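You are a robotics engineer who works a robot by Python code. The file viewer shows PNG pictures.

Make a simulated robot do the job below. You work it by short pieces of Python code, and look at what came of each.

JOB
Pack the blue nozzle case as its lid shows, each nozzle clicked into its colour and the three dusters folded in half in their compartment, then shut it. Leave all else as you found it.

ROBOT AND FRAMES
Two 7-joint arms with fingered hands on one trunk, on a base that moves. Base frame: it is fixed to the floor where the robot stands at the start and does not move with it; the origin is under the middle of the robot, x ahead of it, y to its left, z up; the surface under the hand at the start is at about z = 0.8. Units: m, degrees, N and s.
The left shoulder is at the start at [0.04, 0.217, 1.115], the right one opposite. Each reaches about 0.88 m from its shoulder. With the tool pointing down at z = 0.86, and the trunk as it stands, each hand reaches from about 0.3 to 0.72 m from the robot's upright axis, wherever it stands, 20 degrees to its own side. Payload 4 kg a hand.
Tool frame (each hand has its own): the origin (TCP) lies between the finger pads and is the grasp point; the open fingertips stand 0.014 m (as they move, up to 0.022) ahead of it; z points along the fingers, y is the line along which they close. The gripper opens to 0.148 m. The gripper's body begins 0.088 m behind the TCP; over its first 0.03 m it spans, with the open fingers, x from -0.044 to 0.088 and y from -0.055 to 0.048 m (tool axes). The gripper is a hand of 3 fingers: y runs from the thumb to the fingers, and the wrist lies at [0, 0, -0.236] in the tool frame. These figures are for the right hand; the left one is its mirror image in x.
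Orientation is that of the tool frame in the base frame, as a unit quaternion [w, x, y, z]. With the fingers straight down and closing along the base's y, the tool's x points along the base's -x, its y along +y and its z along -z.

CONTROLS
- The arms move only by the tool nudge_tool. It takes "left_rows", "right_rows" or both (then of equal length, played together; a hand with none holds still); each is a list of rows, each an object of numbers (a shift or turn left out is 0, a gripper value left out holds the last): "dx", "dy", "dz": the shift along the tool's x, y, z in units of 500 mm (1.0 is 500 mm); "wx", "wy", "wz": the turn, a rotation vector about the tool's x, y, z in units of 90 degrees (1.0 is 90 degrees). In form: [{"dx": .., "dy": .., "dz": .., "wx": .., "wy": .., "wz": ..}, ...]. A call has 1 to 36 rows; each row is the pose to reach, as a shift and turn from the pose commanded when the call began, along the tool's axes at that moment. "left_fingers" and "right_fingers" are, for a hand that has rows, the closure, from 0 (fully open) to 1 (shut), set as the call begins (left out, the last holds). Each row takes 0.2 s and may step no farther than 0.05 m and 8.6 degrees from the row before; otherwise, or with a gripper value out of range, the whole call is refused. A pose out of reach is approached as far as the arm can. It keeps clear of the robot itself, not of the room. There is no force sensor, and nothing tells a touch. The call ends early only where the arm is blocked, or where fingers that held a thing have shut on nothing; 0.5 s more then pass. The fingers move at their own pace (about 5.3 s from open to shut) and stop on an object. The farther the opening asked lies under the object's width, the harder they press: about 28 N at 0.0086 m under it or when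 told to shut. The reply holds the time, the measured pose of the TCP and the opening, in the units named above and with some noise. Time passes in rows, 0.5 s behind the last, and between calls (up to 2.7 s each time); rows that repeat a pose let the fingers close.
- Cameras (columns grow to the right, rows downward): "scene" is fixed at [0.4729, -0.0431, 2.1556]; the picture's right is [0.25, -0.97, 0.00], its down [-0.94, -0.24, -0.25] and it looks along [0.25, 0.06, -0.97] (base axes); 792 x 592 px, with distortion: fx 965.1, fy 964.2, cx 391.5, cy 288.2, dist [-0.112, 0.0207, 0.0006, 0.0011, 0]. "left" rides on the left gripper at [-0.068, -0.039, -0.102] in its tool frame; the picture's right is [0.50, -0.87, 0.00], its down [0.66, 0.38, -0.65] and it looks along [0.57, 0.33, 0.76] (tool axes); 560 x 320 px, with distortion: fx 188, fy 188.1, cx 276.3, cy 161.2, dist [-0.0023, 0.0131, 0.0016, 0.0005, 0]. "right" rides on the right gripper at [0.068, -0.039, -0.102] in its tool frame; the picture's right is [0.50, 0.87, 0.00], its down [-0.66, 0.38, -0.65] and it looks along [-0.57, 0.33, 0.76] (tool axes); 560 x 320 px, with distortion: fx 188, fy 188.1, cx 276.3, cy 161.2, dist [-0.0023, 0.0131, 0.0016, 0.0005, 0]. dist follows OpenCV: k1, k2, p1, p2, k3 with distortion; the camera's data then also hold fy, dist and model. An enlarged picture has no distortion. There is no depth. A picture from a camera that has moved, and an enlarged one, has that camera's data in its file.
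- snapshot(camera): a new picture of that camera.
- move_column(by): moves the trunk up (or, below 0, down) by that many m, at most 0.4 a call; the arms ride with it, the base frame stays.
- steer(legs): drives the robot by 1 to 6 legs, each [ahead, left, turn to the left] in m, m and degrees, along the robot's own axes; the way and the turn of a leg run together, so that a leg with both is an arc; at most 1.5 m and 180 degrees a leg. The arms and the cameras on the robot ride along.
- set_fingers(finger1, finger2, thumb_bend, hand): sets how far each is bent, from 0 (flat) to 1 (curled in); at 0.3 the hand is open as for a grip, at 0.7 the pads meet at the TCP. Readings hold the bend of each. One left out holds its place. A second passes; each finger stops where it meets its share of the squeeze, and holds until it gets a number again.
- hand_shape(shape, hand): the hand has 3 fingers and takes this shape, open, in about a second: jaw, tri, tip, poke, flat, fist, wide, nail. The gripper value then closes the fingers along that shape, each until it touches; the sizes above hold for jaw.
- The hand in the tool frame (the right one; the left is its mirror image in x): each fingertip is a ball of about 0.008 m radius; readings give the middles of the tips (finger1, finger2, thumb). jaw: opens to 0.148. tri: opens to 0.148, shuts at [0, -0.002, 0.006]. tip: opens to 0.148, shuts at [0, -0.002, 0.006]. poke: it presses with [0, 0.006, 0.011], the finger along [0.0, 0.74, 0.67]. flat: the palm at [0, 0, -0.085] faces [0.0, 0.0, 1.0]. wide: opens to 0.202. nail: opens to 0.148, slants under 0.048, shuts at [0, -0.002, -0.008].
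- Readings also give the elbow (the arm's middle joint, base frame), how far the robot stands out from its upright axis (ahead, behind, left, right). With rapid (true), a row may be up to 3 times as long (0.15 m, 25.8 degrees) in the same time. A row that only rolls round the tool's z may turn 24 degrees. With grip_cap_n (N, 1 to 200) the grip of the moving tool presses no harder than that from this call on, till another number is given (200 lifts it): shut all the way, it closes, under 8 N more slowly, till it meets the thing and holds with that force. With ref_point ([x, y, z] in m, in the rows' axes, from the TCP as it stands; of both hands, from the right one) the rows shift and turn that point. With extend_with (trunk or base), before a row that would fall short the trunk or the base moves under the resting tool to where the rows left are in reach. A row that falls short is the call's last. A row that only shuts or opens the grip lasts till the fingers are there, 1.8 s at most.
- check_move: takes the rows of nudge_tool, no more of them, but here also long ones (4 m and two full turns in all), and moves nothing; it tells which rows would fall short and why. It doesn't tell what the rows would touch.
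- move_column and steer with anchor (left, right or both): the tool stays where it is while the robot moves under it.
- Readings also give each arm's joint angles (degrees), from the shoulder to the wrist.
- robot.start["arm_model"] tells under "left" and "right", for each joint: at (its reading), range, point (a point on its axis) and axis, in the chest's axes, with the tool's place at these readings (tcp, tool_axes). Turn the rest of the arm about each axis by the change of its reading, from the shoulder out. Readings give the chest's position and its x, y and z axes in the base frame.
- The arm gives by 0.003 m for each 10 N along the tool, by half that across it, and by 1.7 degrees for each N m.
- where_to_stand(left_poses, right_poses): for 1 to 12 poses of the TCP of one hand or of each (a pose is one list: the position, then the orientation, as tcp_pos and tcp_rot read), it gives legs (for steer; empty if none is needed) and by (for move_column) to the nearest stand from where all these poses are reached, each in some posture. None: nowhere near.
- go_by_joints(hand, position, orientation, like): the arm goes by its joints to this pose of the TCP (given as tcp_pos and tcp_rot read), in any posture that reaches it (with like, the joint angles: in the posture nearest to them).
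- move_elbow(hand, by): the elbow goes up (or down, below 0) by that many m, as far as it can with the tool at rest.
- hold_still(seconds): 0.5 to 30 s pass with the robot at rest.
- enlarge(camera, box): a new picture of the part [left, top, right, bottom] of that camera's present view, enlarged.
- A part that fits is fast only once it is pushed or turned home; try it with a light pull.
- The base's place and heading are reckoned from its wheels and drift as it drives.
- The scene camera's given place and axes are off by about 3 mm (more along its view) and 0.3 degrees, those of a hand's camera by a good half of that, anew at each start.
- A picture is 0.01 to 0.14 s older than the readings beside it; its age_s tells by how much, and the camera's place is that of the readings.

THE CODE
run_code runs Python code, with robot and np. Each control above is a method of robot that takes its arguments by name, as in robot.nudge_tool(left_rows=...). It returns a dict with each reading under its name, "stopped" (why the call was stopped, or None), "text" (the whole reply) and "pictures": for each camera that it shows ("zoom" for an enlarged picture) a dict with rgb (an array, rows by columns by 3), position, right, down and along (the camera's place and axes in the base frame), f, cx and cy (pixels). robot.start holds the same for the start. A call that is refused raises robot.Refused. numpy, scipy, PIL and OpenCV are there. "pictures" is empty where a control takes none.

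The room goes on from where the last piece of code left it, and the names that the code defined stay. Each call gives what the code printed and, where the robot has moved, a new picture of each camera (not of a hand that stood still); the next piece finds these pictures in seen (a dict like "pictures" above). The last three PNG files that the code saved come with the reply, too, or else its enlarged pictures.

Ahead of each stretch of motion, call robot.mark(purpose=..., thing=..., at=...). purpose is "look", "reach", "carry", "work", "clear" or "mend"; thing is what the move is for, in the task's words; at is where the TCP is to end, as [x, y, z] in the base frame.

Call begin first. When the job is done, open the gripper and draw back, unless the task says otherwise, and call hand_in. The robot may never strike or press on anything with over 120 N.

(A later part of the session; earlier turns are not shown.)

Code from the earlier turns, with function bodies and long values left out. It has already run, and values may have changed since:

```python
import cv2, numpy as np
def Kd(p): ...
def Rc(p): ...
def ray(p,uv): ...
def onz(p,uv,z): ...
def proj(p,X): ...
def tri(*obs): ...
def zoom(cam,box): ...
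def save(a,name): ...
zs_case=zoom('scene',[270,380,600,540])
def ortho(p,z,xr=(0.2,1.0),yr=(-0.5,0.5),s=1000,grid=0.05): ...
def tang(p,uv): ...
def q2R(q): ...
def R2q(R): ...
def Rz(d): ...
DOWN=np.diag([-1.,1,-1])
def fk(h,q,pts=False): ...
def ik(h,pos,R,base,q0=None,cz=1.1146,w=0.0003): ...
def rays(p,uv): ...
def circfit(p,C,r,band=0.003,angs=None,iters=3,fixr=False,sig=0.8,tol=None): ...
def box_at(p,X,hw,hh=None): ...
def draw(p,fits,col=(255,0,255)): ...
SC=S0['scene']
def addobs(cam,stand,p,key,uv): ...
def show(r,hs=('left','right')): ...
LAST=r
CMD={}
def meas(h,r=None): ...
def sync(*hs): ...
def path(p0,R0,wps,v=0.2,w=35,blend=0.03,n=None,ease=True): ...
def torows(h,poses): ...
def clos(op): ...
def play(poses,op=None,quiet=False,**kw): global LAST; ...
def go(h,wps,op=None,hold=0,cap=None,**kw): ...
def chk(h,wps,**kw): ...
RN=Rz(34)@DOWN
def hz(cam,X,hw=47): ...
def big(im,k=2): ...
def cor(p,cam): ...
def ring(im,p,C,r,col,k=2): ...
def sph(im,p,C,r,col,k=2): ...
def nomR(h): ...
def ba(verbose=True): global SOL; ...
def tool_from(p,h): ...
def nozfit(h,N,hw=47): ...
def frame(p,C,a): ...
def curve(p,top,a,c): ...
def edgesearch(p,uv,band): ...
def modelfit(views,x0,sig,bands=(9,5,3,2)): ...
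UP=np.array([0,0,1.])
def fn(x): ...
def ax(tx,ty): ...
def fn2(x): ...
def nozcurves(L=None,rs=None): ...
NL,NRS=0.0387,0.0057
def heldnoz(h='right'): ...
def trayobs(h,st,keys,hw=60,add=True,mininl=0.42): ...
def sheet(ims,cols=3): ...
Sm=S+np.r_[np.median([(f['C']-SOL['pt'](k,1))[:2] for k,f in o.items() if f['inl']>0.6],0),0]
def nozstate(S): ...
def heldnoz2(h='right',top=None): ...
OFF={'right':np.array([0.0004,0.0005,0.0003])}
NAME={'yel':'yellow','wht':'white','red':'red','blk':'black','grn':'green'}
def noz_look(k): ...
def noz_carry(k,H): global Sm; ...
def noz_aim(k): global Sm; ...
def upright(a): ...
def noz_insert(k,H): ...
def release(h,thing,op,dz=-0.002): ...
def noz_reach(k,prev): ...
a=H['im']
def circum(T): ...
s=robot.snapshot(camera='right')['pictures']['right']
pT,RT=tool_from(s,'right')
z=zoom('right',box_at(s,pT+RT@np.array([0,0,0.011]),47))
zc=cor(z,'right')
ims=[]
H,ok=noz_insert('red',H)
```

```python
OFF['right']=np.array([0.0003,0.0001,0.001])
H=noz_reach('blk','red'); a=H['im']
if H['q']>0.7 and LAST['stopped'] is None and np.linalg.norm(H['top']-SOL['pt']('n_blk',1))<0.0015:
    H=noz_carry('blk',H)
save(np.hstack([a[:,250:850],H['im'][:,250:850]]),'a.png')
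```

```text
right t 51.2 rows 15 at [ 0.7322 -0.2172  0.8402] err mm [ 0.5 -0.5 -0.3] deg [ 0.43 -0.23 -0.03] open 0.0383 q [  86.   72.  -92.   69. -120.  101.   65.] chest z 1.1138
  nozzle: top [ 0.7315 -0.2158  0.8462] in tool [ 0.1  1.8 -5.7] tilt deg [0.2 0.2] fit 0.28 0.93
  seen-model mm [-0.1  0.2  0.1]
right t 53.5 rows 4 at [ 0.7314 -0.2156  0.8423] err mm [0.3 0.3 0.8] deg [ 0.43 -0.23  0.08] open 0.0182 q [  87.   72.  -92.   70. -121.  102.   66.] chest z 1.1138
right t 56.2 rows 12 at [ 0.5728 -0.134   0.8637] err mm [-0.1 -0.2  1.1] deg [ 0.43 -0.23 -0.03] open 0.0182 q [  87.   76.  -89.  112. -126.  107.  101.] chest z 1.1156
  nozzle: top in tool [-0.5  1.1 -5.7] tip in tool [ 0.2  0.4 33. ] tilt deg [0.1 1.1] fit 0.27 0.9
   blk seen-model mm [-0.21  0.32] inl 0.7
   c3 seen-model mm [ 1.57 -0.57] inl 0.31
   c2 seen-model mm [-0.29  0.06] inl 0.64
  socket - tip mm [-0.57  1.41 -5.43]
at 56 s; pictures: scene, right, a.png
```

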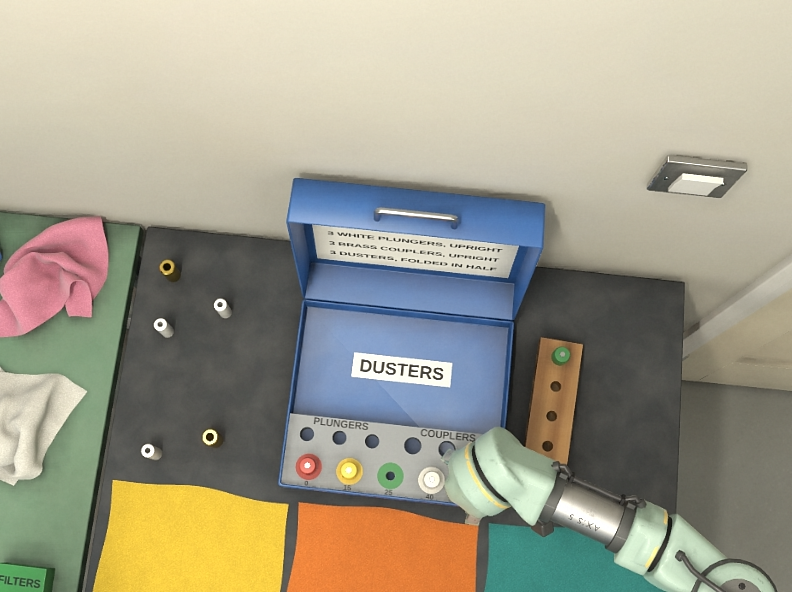

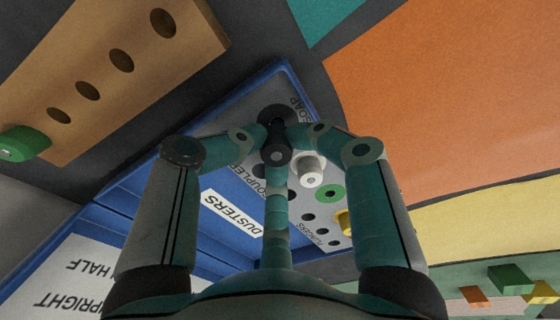

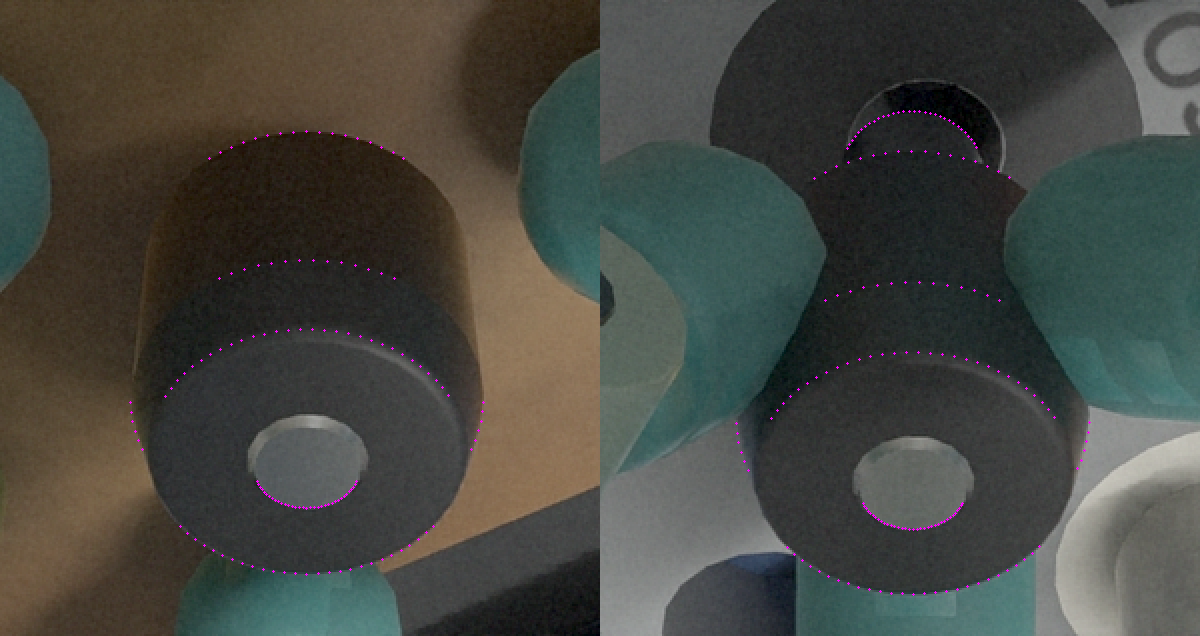

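```python
H,ok=noz_insert('blk',H); print(ok); save(H['im'],'a.png')
```

```text
right t 57.6 rows 5 at [ 0.5725 -0.133   0.8474] err mm [ 0.2 -0.1  1.3] deg [ 0.32 -0.11 -0.03] open 0.0182 q [  88.   76.  -93.  112. -124.  101.  104.] chest z 1.1142
  nozzle: top [ 0.5725 -0.1321  0.8536] in tool [-0.3  1.  -5.8] tilt deg [ 0.4 -0.1] fit 0.29 0.87
  head bottom above tray mm 5.7  off socket mm [0.22 0.06]
right t 58.9 rows 5 at [ 0.5715 -0.1321  0.8402] err mm [-0.8  0.8 16.7] deg [ 0.63 -0.73 -0.18] open 0.0211 q [  86.   76.  -92.  111. -124.   99.  104.] chest z 1.1145
  nozzle: top [ 0.5723 -0.1322  0.8482] in tool [-0.5 -0.1 -7.7] tilt deg [0.6 0.1] fit 0.49 0.89
  head bottom above tray mm 0.26  off socket mm [-0.03 -0.07]
right t 59.8 rows 3 at [ 0.5717 -0.1323  0.8418] err mm [-0.6  0.6 -1.4] deg [ 0.18 -0.03 -0.03] open 0.0205 q [  86.   76.  -92.  112. -124.  101.  104.] chest z 1.114
  nozzle: top [ 0.5723 -0.1319  0.8482] in tool [-0.5  0.2 -5.9] tilt deg [0.1 0.5] fit 0.36 0.87
  head bottom above tray mm 0.28  off socket mm [ 0.13 -0.01]
True
at 60 s; pictures: scene, right, a.png
```

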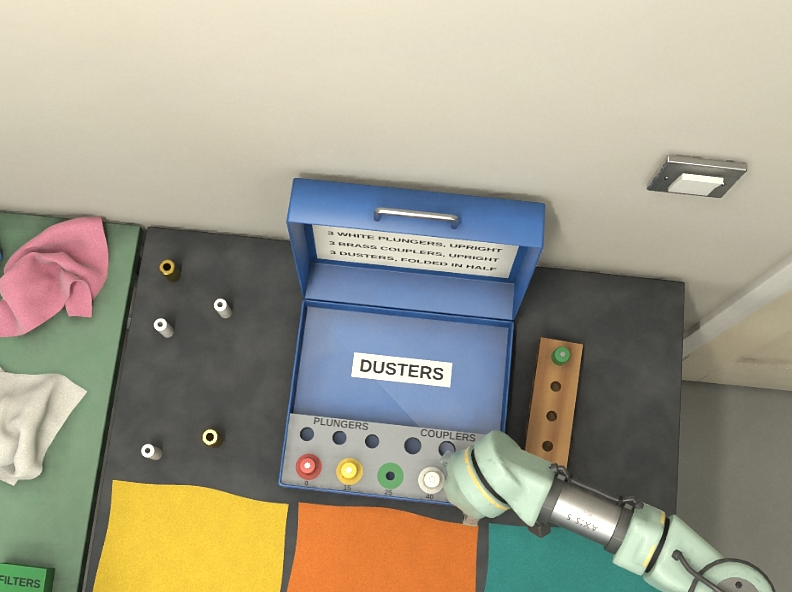

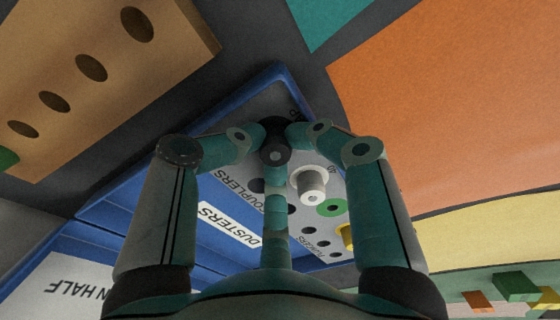

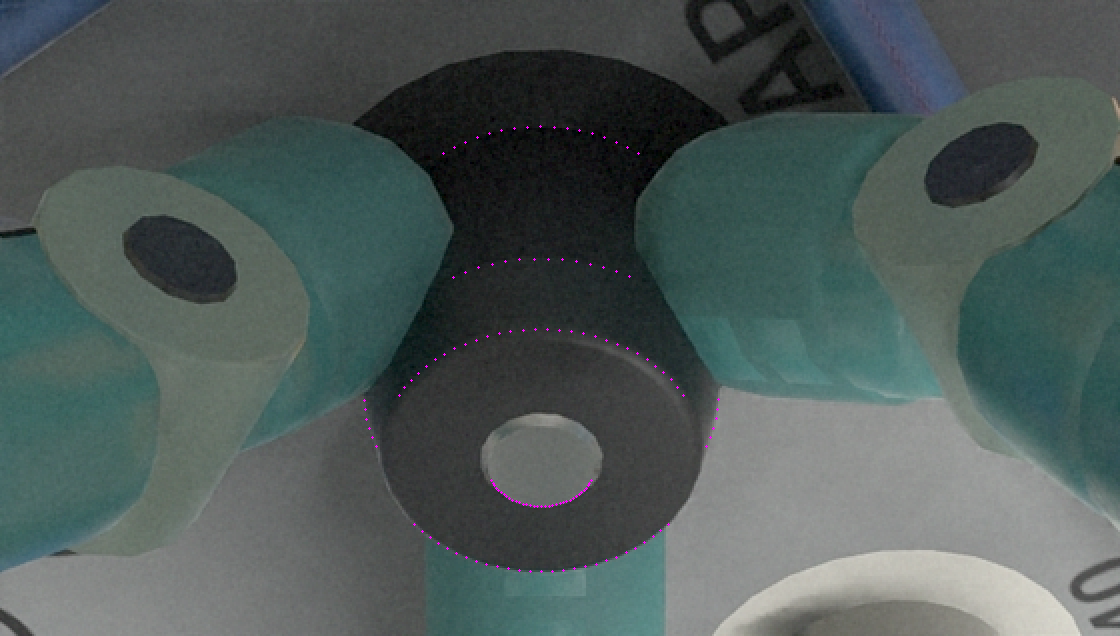

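```python
s=robot.snapshot(camera='right')['pictures']['right']; sc_=cor(s,'right'); pT,RT=tool_from(s,'right')
for nm,pts in {'0.02':[(237,135),(183,150)],'0.037':[(225,129),(163,146)],'0.05':[(216,125),(152,145)],'open':[(140,93),(125,145)]}.items():
    out=[]
    for uv,w in zip(pts,(0.010,0.012)):
        o,v=ray(sc_,uv); o=RT.T@(o-pT); v=RT.T@v; X=o+v*(w-o[0])/v[0]; out.append(X.round(4))
    print(nm,out)
SCc=cor(SC,'scene')
def W2S(X,st): return SOL['tostand'](np.array(X),st)
sc=robot.snapshot(camera='scene')['pictures']['scene']
zl_=zoom('scene',[270,160,570,380]); zlc=cor(zl_,'scene')
for nm,uv,z_ in [('case rear right',(642,430),0.832),('case rear left',(88,373),0.832),('lid hinge right',(641,425),0.835),('lid hinge left',(90,367),0.835)]:
    print(nm,W2S(onz(zlc,uv,z_),1))
zsc=cor(zs_case,'scene')
for nm,uv,z_ in [('front left',(20,357),0.832),('front right',(549,413),0.832),('tray back left',(50,180),0.826),('tray back right',(555,235),0.826)]:
    print(nm,W2S(onz(zsc,uv,z_),1))
# lid front rim corners: on a circle round the hinge
for nm,uv in [('lid rim top left',(44,165)),('lid rim top right',(718,236)),('lid back top left',(62,52)),('lid back top right',(725,118))]:
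    for z_ in (1.06,1.08,1.10,1.12): print(nm,W2S(onz(zlc,uv,z_),1))
```

```text
0.02 [array([ 0.01  , -0.0293, -0.0167]), array([ 0.012 , -0.048 , -0.0443])]
0.037 [array([ 0.01  , -0.0362, -0.0162]), array([ 0.012 , -0.0545, -0.0461])]
0.05 [array([ 0.01  , -0.0411, -0.0163]), array([ 0.012 , -0.0576, -0.0476])]
open [array([ 0.01  , -0.076 , -0.0181]), array([ 0.012 , -0.0638, -0.0518])]
case rear right [ 0.8061 -0.1392  0.832 ]
case rear left [0.7663 0.1566 0.832 ]
lid hinge right [ 0.8079 -0.1379  0.835 ]
lid hinge left [0.7691 0.1559 0.835 ]
front left [0.5063 0.1224 0.832 ]
front right [ 0.547  -0.1748  0.832 ]
tray back left [0.6076 0.133  0.826 ]
tray back right [ 0.6459 -0.1578  0.826 ]
lid rim top left [0.8052 0.1666 1.06  ]
lid rim top left [0.7992 0.1628 1.08  ]
lid rim top left [0.7931 0.1589 1.1   ]
lid rim top left [0.787 0.155 1.12 ]
lid rim top right [ 0.8447 -0.1377  1.06  ]
lid rim top right [ 0.8379 -0.136   1.08  ]
lid rim top right [ 0.8311 -0.1343  1.1   ]
lid rim top right [ 0.8243 -0.1326  1.12  ]
lid back top left [0.8601 0.1731 1.06  ]
lid back top left [0.853  0.1691 1.08  ]
lid back top left [0.8459 0.1651 1.1   ]
lid back top left [0.8389 0.1611 1.12  ]
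lid back top right [ 0.9008 -0.1297  1.06  ]
lid back top right [ 0.8929 -0.1281  1.08  ]
lid back top right [ 0.8851 -0.1265  1.1   ]
lid back top right [ 0.8773 -0.125   1.12  ]
at 60 s; pictures: 190_zoom.png
```

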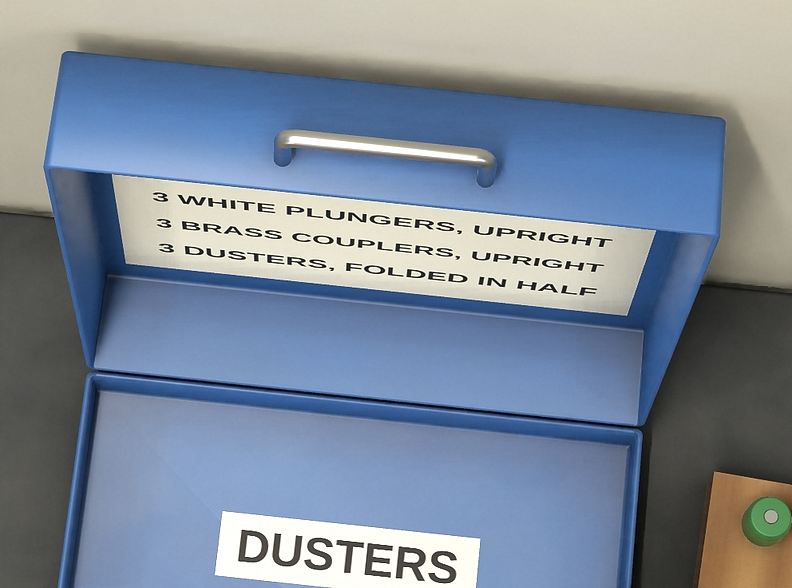

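```python
OFF['right']=np.array([0.0003,0.0,0.0005])
H=noz_reach('grn','blk'); a=H['im']
if H['q']>0.7 and LAST['stopped'] is None and np.linalg.norm(H['top']-SOL['pt']('n_grn',1))<0.0015:
    H=noz_carry('grn',H)
save(np.hstack([a[:,250:850],H['im'][:,250:850]]),'a.png')
```

```text
right t 64.1 rows 12 at [ 0.774  -0.2141  0.8423] err mm [ 0.3 -0.2  1.3] deg [ 0.47  0.02 -0.03] open 0.0385 q [  87.   64.  -93.   51. -119.  102.   55.] chest z 1.1166
  nozzle: top [ 0.7734 -0.2129  0.8463] in tool [ 0.2  1.5 -3.5] tilt deg [ 0.1 -0.1] fit 0.27 0.96
  seen-model mm [-0.2  0.3  0.3]
right t 65.4 rows 4 at [ 0.7737 -0.2135  0.8401] err mm [ 0.6 -0.1  0.2] deg [0.47 0.02 0.08] open 0.0181 q [  87.   64.  -93.   51. -118.  101.   55.] chest z 1.1166
right t 69.6 rows 15 at [ 0.5583 -0.023   0.8639] err mm [ 0.  -0.3  1.3] deg [ 0.4  -0.12  0.08] open 0.0182 q [  88.   60.  -89.  106. -126.  108.  111.] chest z 1.1151
  nozzle: top in tool [ 0.   2.  -6.9] tip in tool [ 0.8  1.1 31.7] tilt deg [0.1 1.4] fit 0.25 0.92
   grn seen-model mm [-0.13  0.27] inl 0.67
   c1 seen-model mm [-0.25  0.05] inl 0.77
   c2 seen-model mm [-0.26  0.13] inl 1.0
   p3 seen-model mm [-0.17  0.03] inl 0.79
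  socket - tip mm [ 0.09  1.13 -6.8 ]
at 70 s; pictures: scene, right, a.png
```

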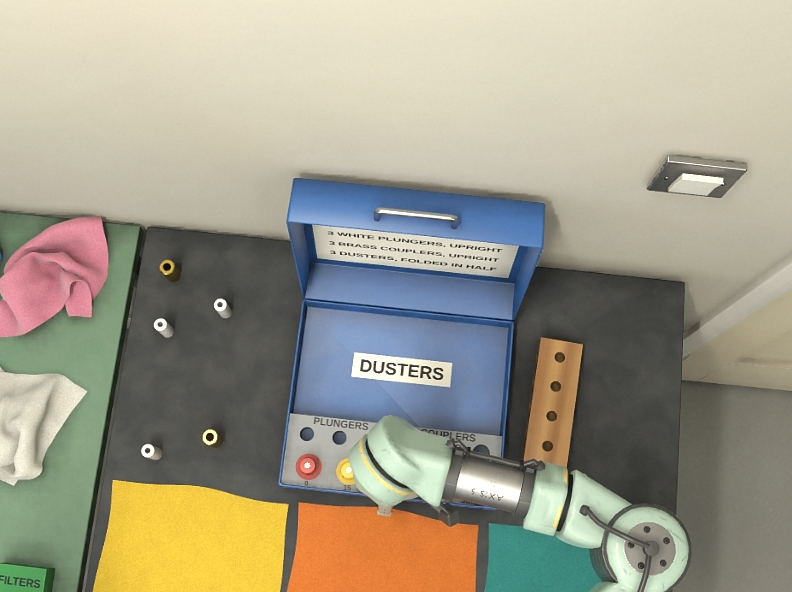

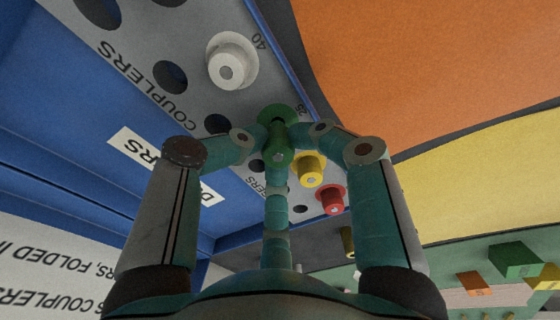

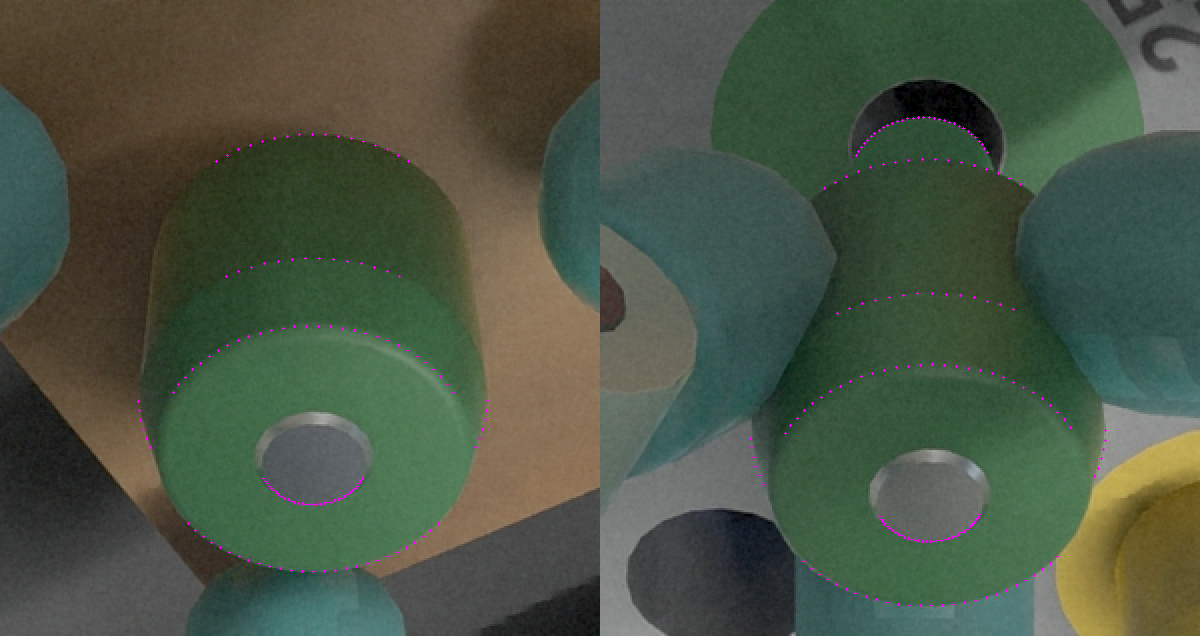

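```python
H,ok=noz_insert('grn',H); print(ok); save(H['im'],'a.png')
```

```text
right t 71.1 rows 5 at [ 0.5587 -0.0226  0.8466] err mm [ 0.4 -0.3  1.9] deg [ 0.15 -0.19  0.08] open 0.0182 q [  85.   60.  -88.  106. -126.  104.  112.] chest z 1.1151
  nozzle: top [ 0.5577 -0.0213  0.8541] in tool [ 0.1  2.  -7. ] tilt deg [-0.4  0.4] fit 0.28 0.9
  head bottom above tray mm 6.16  off socket mm [ 0.41 -0.21]
right t 72.4 rows 5 at [ 0.5583 -0.0222  0.8393] err mm [-0.   0.1 17.6] deg [ 0.54 -0.67 -0.04] open 0.0218 q [  83.   60.  -88.  105. -127.  103.  113.] chest z 1.1154
  nozzle: top [ 0.5575 -0.0211  0.8485] in tool [ 0.2  1.7 -8.8] tilt deg [-0.3  0.5] fit 0.35 0.83
  head bottom above tray mm 0.59  off socket mm [ 0.14 -0.16]
right t 73.3 rows 3 at [ 0.5581 -0.0221  0.8404] err mm [-0.2  0.2 -1. ] deg [ 0.01 -0.12  0.08] open 0.0214 q [  84.   60.  -88.  106. -127.  104.  113.] chest z 1.1149
  nozzle: top [ 0.5573 -0.0213  0.8485] in tool [ 0.3  1.4 -7.9] tilt deg [-0.2  0.6] fit 0.38 0.84
  head bottom above tray mm 0.63  off socket mm [-0.01 -0.37]
True
at 73 s; pictures: scene, right, a.png
```

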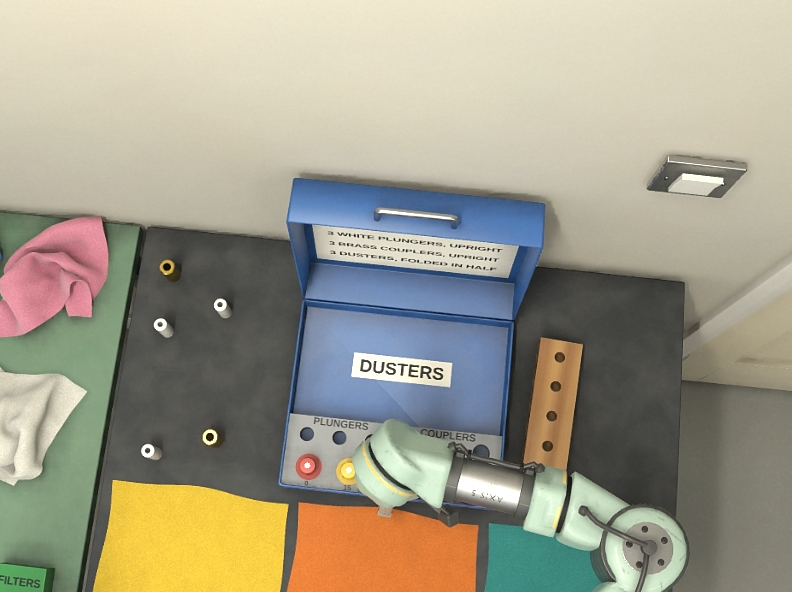

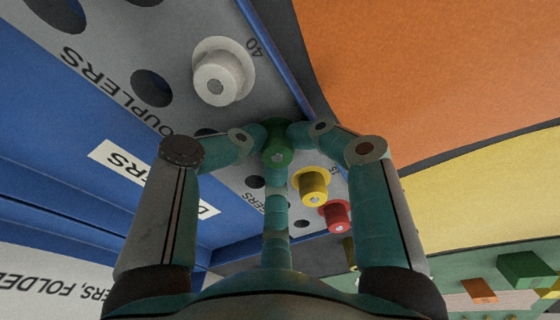

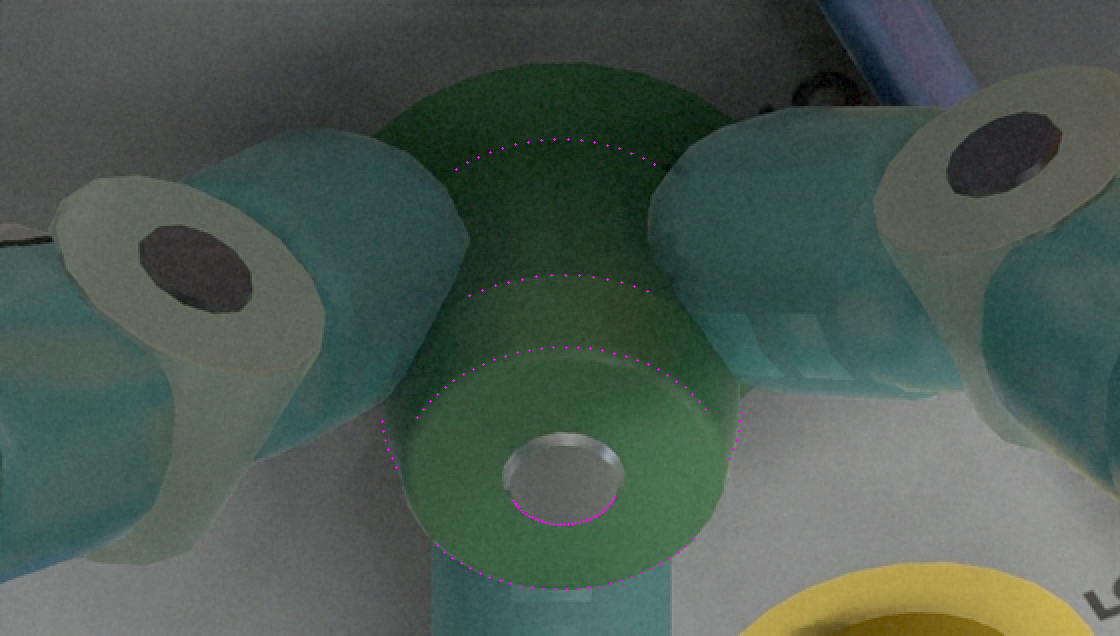

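```python
ba(True)
release('right','green nozzle',0.038)
RC=Rz(87)@DOWN; X=SOL['pt']('cR',1); print(X)
robot.mark(purpose='reach',thing='brass coupler',at=(X-[0,0,0.003]).tolist())
c=CMD['right'][0]
r=go('right',[(np.r_[c[:2]+0.1*(X-c)[:2],0.89],None),(np.r_[X[:2],0.893],RC),(np.r_[X[:2],0.878],RC)],op=0.042,blend=0.02)
z=hz('right',X-[0,0,0.015],55); zc=cor(z,'right'); f=circfit(zc,X,0.0059,band=0.003); print(f['C'],f['r'],f['inl']); save(big(draw(zc,[f])),'a.png')
```

```text
cost 15.4 obs 66
tray [ 4.69  2.63 -0.49  0.19  0.04] +- [1.23 0.85 1.29 1.91 0.79]
scene [-0.36 -0.72  2.32  2.82 -0.81 -0.14] +- [2.67 2.67 1.59 2.16 2.05 1.92]
right [ 1.07 -0.37 -0.62 -4.08 -2.24 -2.68] +- [0.27 0.73 1.47 1.23 1.4  1.21]
left [0. 0. 0. 0. 0. 0.] +- [1.7 1.7 1.7 3.  3.  3. ]
('st', 1) [ -0.3    2.98 -10.3 ] +- [0.9 1.2 1.6]
[ 0.5718 -0.3644  0.8476]
right t 77.5 rows 12 at [ 0.5724 -0.365   0.8772] err mm [ 0.6 -0.6 -0.8] deg [0.08 0.08 0.  ] open 0.0419 q [  90.  107.  -90.  109. -125.  110.   13.] chest z 1.1114
[ 0.5723 -0.3679  0.8476] 0.005715473795108646 1.0
at 77 s; pictures: scene, right, a.png
```

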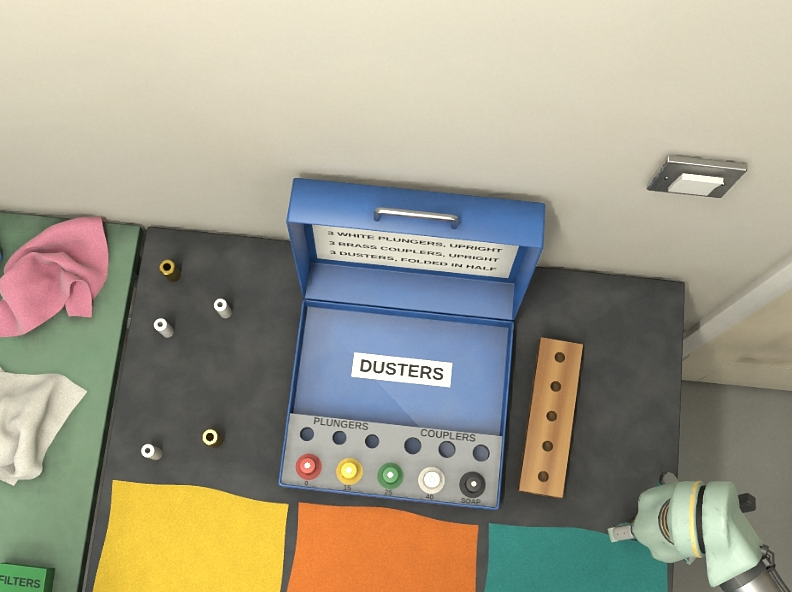

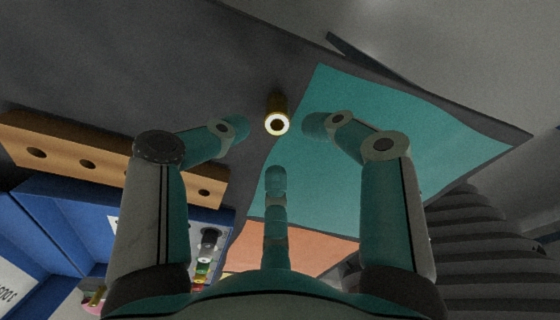

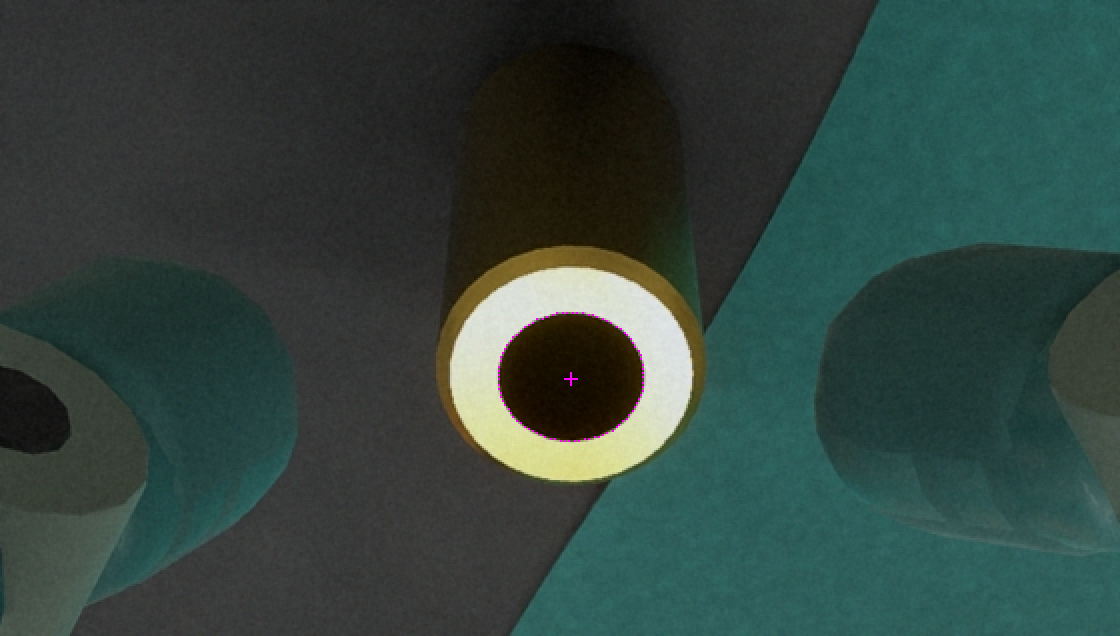

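```python
addobs('right',1,z,'cR',f['uv']); ba(False); X=SOL['pt']('cR',1); print(X); zc=cor(z,'right')
def fn(x): return np.r_[x[0],x[1],X[2]],UP,[('ring',0,x[2],-180,180),('ring',0,x[3],-120,120),('ring',x[4],x[5],-105,105),('side',0.004,0.038,x[5],1),('side',0.004,0.038,x[5],-1),('ring',x[6],x[5],-70,70)]
for L0 in (0.042,0.044):
    x,e,s_,ims=modelfit([(zc,fn)],[X[0],X[1],0.0059,0.0098,0.0012,0.011,L0],[.001]*7,bands=(4,3,2)); print((x*1000).round(2),e,s_)
save(ims[0],'a.png')
# table height from duster corners seen by two cameras
s=cor(seen['right'],'right'); sc=cor(seen['scene'],'scene')
zz=zoom('right',[285,45,355,85]); save(big((255*(zz['rgb']/255.)**0.6).astype(np.uint8)),'b.png')
```

```text
[ 0.5716 -0.3662  0.8438]
[ 571.49 -366.27    5.86    9.83    1.3    10.98   42.57] 0.013370183076281503 0.969811320754717
[ 571.49 -366.27    5.86    9.83    1.3    10.98   42.58] 0.010706437722693456 0.969811320754717
at 77 s; pictures: a.png, b.png
```

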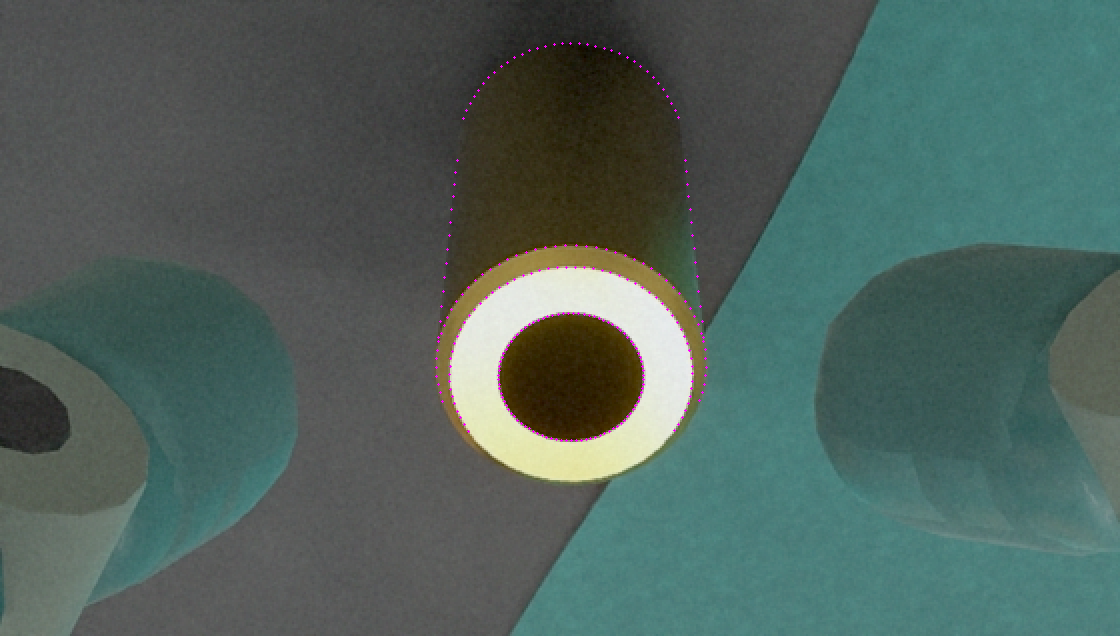

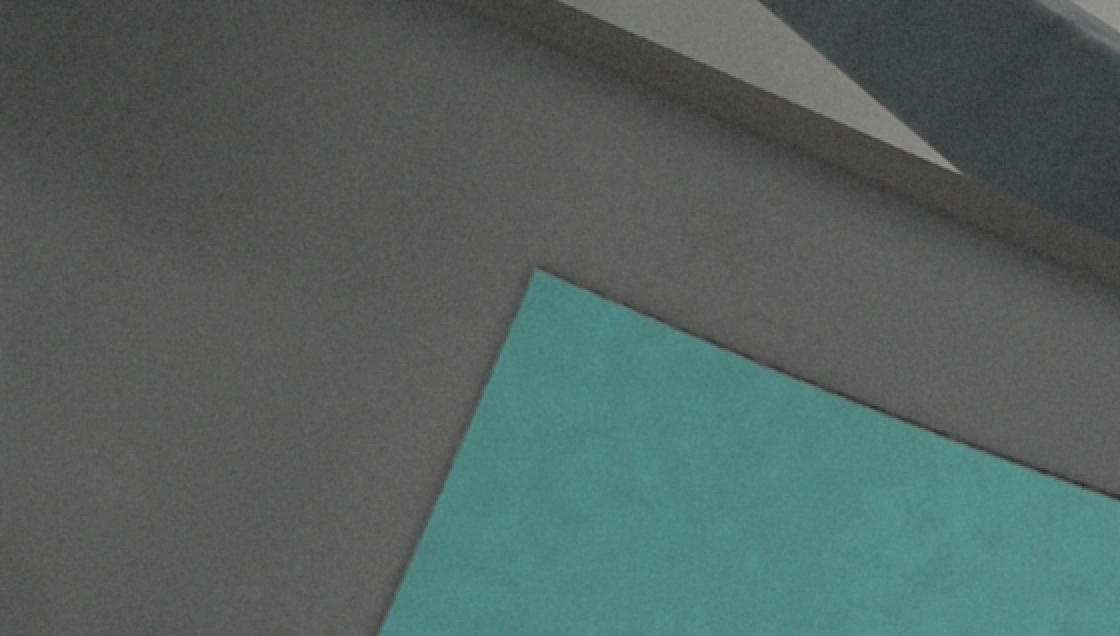

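```python
CYL={'c':dict(ri=0.00587,rt=0.00983,hc=0.0013,r=0.011,L=0.0425)}
def cylcurves(m,held):
    cs=[('ring',0,m['ri'],-180,180),('ring',0,m['rt'],-180,180),('ring',m['hc'],m['r'],-45 if held else -100,45 if held else 100),('ring',m['L'],m['r'],-45 if held else -70,45 if held else 70)]
    if not held: cs+=[('side',0.004,m['L']-0.004,m['r'],1),('side',0.004,m['L']-0.004,m['r'],-1)]
    return cs
def cylfit(h,kind,top,a=UP,held=True,bottom=True):
    m=CYL[kind]; s=robot.snapshot(camera=h)['pictures'][h]; pT,RT=tool_from(s,h)
    z=zoom(h,box_at(s,top-a*0.017,62)); zc=cor(z,h)
    f=circfit(zc,top,m['ri'],band=0.003); t0=f['C'] if f and f['inl']>0.6 else top
    cs=cylcurves(m,held)
    if not bottom: cs=cs[:3]
    best=None
    for da in ([0,0],[0.03,0],[-0.03,0],[0,0.03],[0,-0.03]):
        x,e,s_,ims=modelfit([(zc,lambda x:(x[:3],ax(x[3],x[4]),cs))],[*t0,a[0]/a[2]+da[0],a[1]/a[2]+da[1]],[.002,.002,.002,.05,.05],bands=(7,5,3,2))
        if best is None or s_>best[2]: best=(x,e,s_,ims)
        if s_>0.93: break
    x,e,s_,ims=best; a=ax(x[3],x[4]); tip=x[:3]-a*m['L']
    print('  cyl: top',x[:3],'in tool',(RT.T@(x[:3]-pT)*1000).round(1),'bottom in tool',(RT.T@(tip-pT)*1000).round(1),'tilt deg',np.degrees(x[3:5]).round(1),'fit',round(e,2),round(s_,2))
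    return dict(top=x[:3],tip=tip,a=a,pT=pT,RT=RT,im=ims[0],q=s_,z=z)
X[:2]=x[:2]
pT,RT=tool_from(z,'right'); c=CMD['right'][0]
gp=c+(X-(pT+RT@np.array([0,0.0008,-0.003])))
play({'right':[(gp+[0,0,d],RC) for d in (0.03,0.018,0.008,0.002,0)]},{'right':0.034})
H=cylfit('right','c',X,held=False); a=H['im']
def cyl_carry(h,kind,H,hole,st,R,thing,zt=0.915,via=None):
    c,R0=CMD[h]; m=CYL[kind]; d=H['top']-(H['pT']+H['RT']@np.array([0,0.0008,-0.003])); g=c+d
    S=SOL['pt'](hole,st); hov=S+[0,0,0.007]-R@np.array([0,0.0012,m['L']-0.004])-[0,0,0.001]
    play({h:[(g,R0)]*4},{h:0.0})
    robot.mark(purpose='carry',thing=thing,at=(hov-[0,0,0.026]).tolist())
    ps=[(g+[0,0,d],R0) for d in (0.006,0.018)]
    ps+=path(g+[0,0,0.018],R0,[(np.r_[g[:2],zt],R0)]+(via or [])+[(np.r_[hov[:2],zt],R),(hov,R)],v=0.17,blend=0.02)
    play({h:ps})
    p,R_=meas(h); return cylfit(h,kind,p+R_@np.array([0,0.0012,-0.004]))
if H['q']>0.75:
    H=cyl_carry('right','c',H,'c3',1,RC,'brass coupler',zt=0.905)
save(np.hstack([a[:,250:850],H['im'][:,250:850]]),'a.png')
```

```text
right t 78.8 rows 5 at [ 0.5719 -0.366   0.8408] err mm [ 0.1 -0.4 -0.5] deg [0.   0.16 0.  ] open 0.0337 q [  90.  106.  -96.  109. -123.  101.   18.] chest z 1.1114
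  cyl: top [ 0.5712 -0.3662  0.8437] in tool [ 0.3  0.5 -2.6] bottom in tool [ 0.3  0.4 39.9] tilt deg [-0.1  0. ] fit 0.01 0.99
right t 80.5 rows 4 at [ 0.5721 -0.3663  0.8398] err mm [ 0.  -0.4 -1.2] deg [0.   0.16 0.  ] open 0.0176 q [  90.  106.  -96.  109. -123.  101.   18.] chest z 1.1114
right t 83.9 rows 14 at [ 0.6177 -0.135   0.8711] err mm [-0.1 -0.1  0.5] deg [ 0.48 -0.17  0.  ] open 0.0182 q [  86.   74.  -86.  101. -126.  109.   39.] chest z 1.1149
  cyl: top [ 0.6174 -0.1347  0.8762] in tool [-0.2  0.2 -4.7] bottom in tool [-0.2 -0.1 37.8] tilt deg [-0.6 -0.5] fit 0.02 0.95
at 84 s; pictures: scene, right, a.png
```

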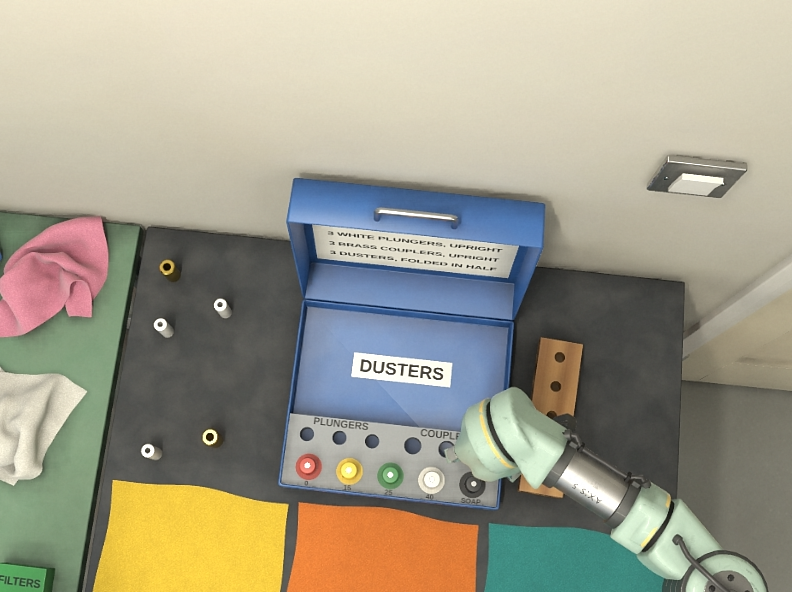

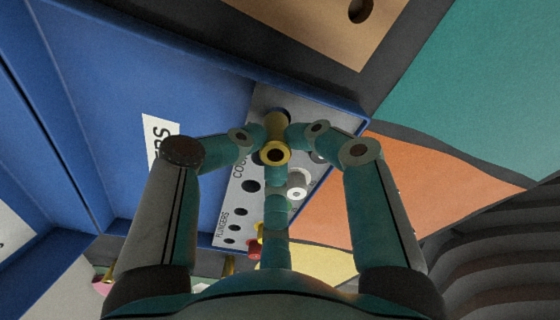

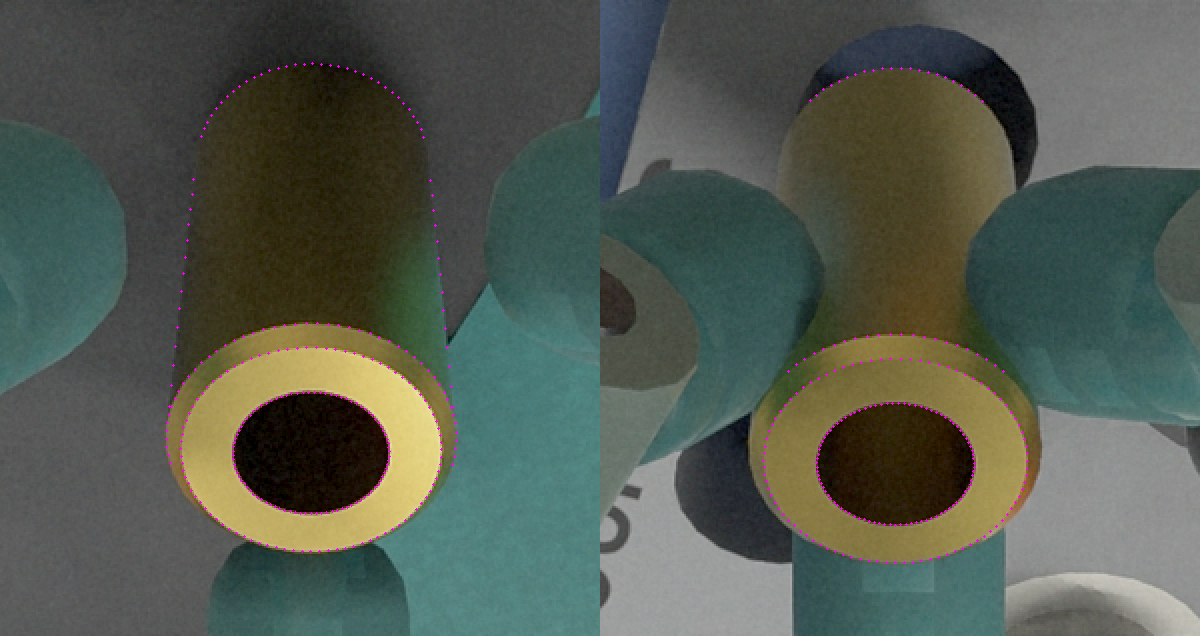

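```python
def cyl_aim(h,H,hole,st,others):
    global Sm
    S=SOL['pt'](hole,st); zc=cor(H['z'],h); rr=0.0117 if hole[0]=='c' else 0.0097
    def fn(x): return np.r_[x[0],x[1],S[2]],UP,[('ring',0,rr,-62,62)]
    x,e,s_,ims=modelfit([(zc,fn)],S[:2],[.002,.002],bands=(10,5,3,2)); print('   hole seen-model mm',((x-S[:2])*1000).round(2),round(s_,2))
    o,_=trayobs(h,st,others,mininl=0.7)
    ds=[(f['C']-SOL['pt'](j,st))[:2] for j,f in o.items()]
    dd=x-S[:2] if s_>0.8 else np.median(ds,0)
    Sm=S+np.r_[dd,0]; print('  hole - bottom mm',((Sm-H['tip'])*1000).round(2)); return ims[0]
im=cyl_aim('right',H,'c3',1,['c1','p3','p2','p1']); save(im,'a.png')
z=zoom('right',[125,100,195,140]); save(big(z['rgb']),'b.png'); zlab=z
```

```text
hole seen-model mm [-0.32 -0.12] 1.0
   c1 seen-model mm [-0.52  0.11] inl 1.0
   p3 seen-model mm [-0.55  0.32] inl 0.99
   p2 seen-model mm [-0.61  0.55] inl 0.98
   p1 seen-model mm [-0.71  0.89] inl 0.98
  hole - bottom mm [-1.67 -0.61 -7.58]
at 84 s; pictures: a.png, b.png
```

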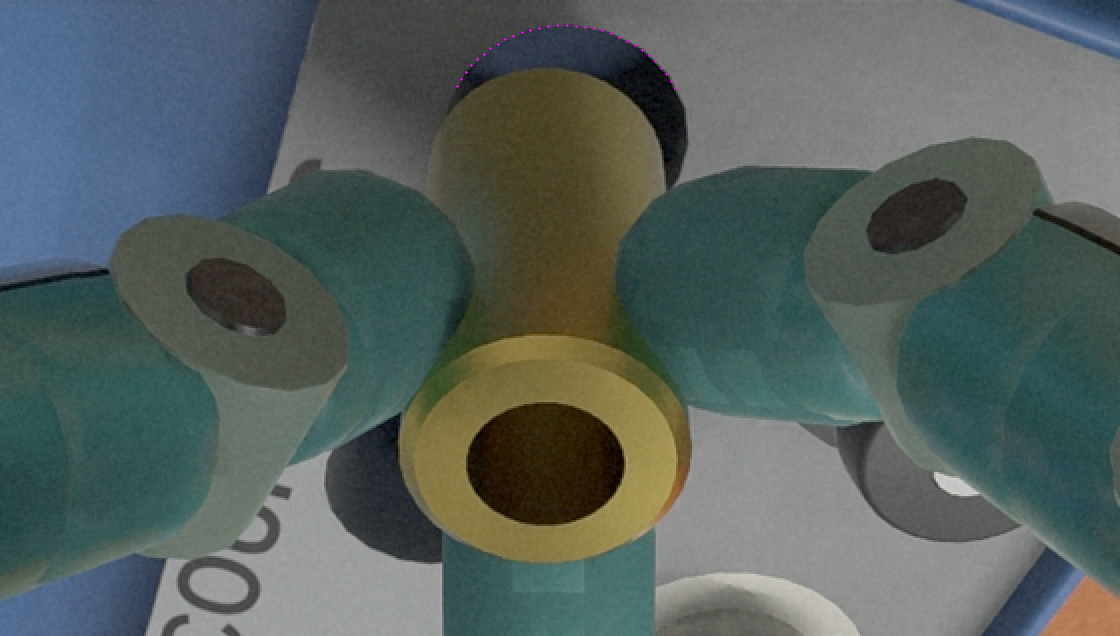

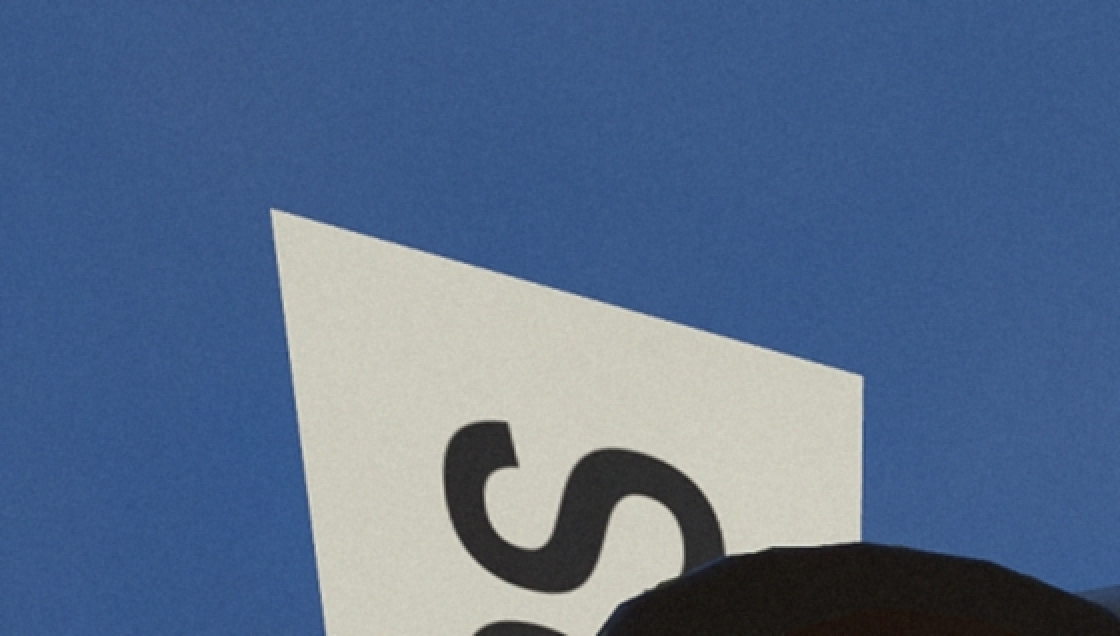

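```python
def instand(p,st):
    """scene picture (corrected) expressed in a stand's frame"""
    q=cor(p,'scene'); o=W2S(q['position'],st); R=np.array([W2S(q['position']+v,st)-o for v in Rc(q).T]); q=dict(q); q['position']=o; q['right'],q['down'],q['along']=R; return q
for a,b in [((135.2,103.8),(436,58.3)),((431.5,188),(432,117))]: print(tri((cor(zlab,'right'),a),(instand(zs_case,1),b)))
FLOOR=0.8052
def cyl_insert(h,kind,H,thing):
    m=CYL[kind]; c,R0=CMD[h]; Q=upright(H['a']); R=Q@R0
    tip=H['pT']+Q@(H['tip']-H['pT']); d=Sm-tip; e=c+d; depth=Sm[2]-FLOOR
    play({h:[(e+[0,0,z_],R) for z_ in (min(0.005,-d[2]),0.002,-0.002,-0.007)]})
    p,R_=meas(h); H2=cylfit(h,kind,p+R_@(H['RT'].T@(H['top']-H['pT'])),bottom=False)
    dep=Sm[2]-(H2['top'][2]-m['L']); print('  depth in hole mm',round(dep*1000,1))
    if dep<0.004: print('NOT IN'); return H2,False
    c=CMD[h][0]; rest=depth-dep
    play({h:[(c-[0,0,z_],R) for z_ in (rest*0.4,rest*0.8,rest)]})
    p,R_=meas(h); H2=cylfit(h,kind,p+R_@(H['RT'].T@(H['top']-H['pT'])),bottom=False)
    print('  foot z',round(H2['top'][2]-m['L'],4)); return H2,True
H,ok=cyl_insert('right','c',H,'brass coupler'); print(ok); save(H['im'],'a.png')
```

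```text
(array([ 0.7336, -0.0691,  0.8045]), [0.0006, 0.0006])
(array([ 0.6984, -0.0747,  0.8059]), [0.0006, 0.0006])
right t 85.2 rows 4 at [ 0.6173 -0.1358  0.8562] err mm [ 0.8 -0.6  0.2] deg [ 0.39  0.09 -0.  ] open 0.0182 q [  84.   73.  -87.  100. -126.  107.   39.] chest z 1.1149
  cyl: top [ 0.6171 -0.1355  0.861 ] in tool [-0.4  0.2 -4.4] bottom in tool [-0.7  0.  38.1] tilt deg [ 0.5 -0.3] fit 0.03 0.95
  depth in hole mm 7.6
right t 86.3 rows 3 at [ 0.6171 -0.1355  0.8434] err mm [ 0.6 -0.3  0.7] deg [ 0.31  0.02 -0.  ] open 0.0182 q [  82.   73.  -87.  100. -125.  105.   40.] chest z 1.1149
  cyl: top [ 0.6175 -0.1347  0.8484] in tool [-0.6 -0.4 -4.6] bottom in tool [-1.2 -0.1 37.9] tilt deg [ 1.1 -0.6] fit 0.02 0.98
  foot z 0.8059
True
at 86 s; pictures: scene, right, a.png
```

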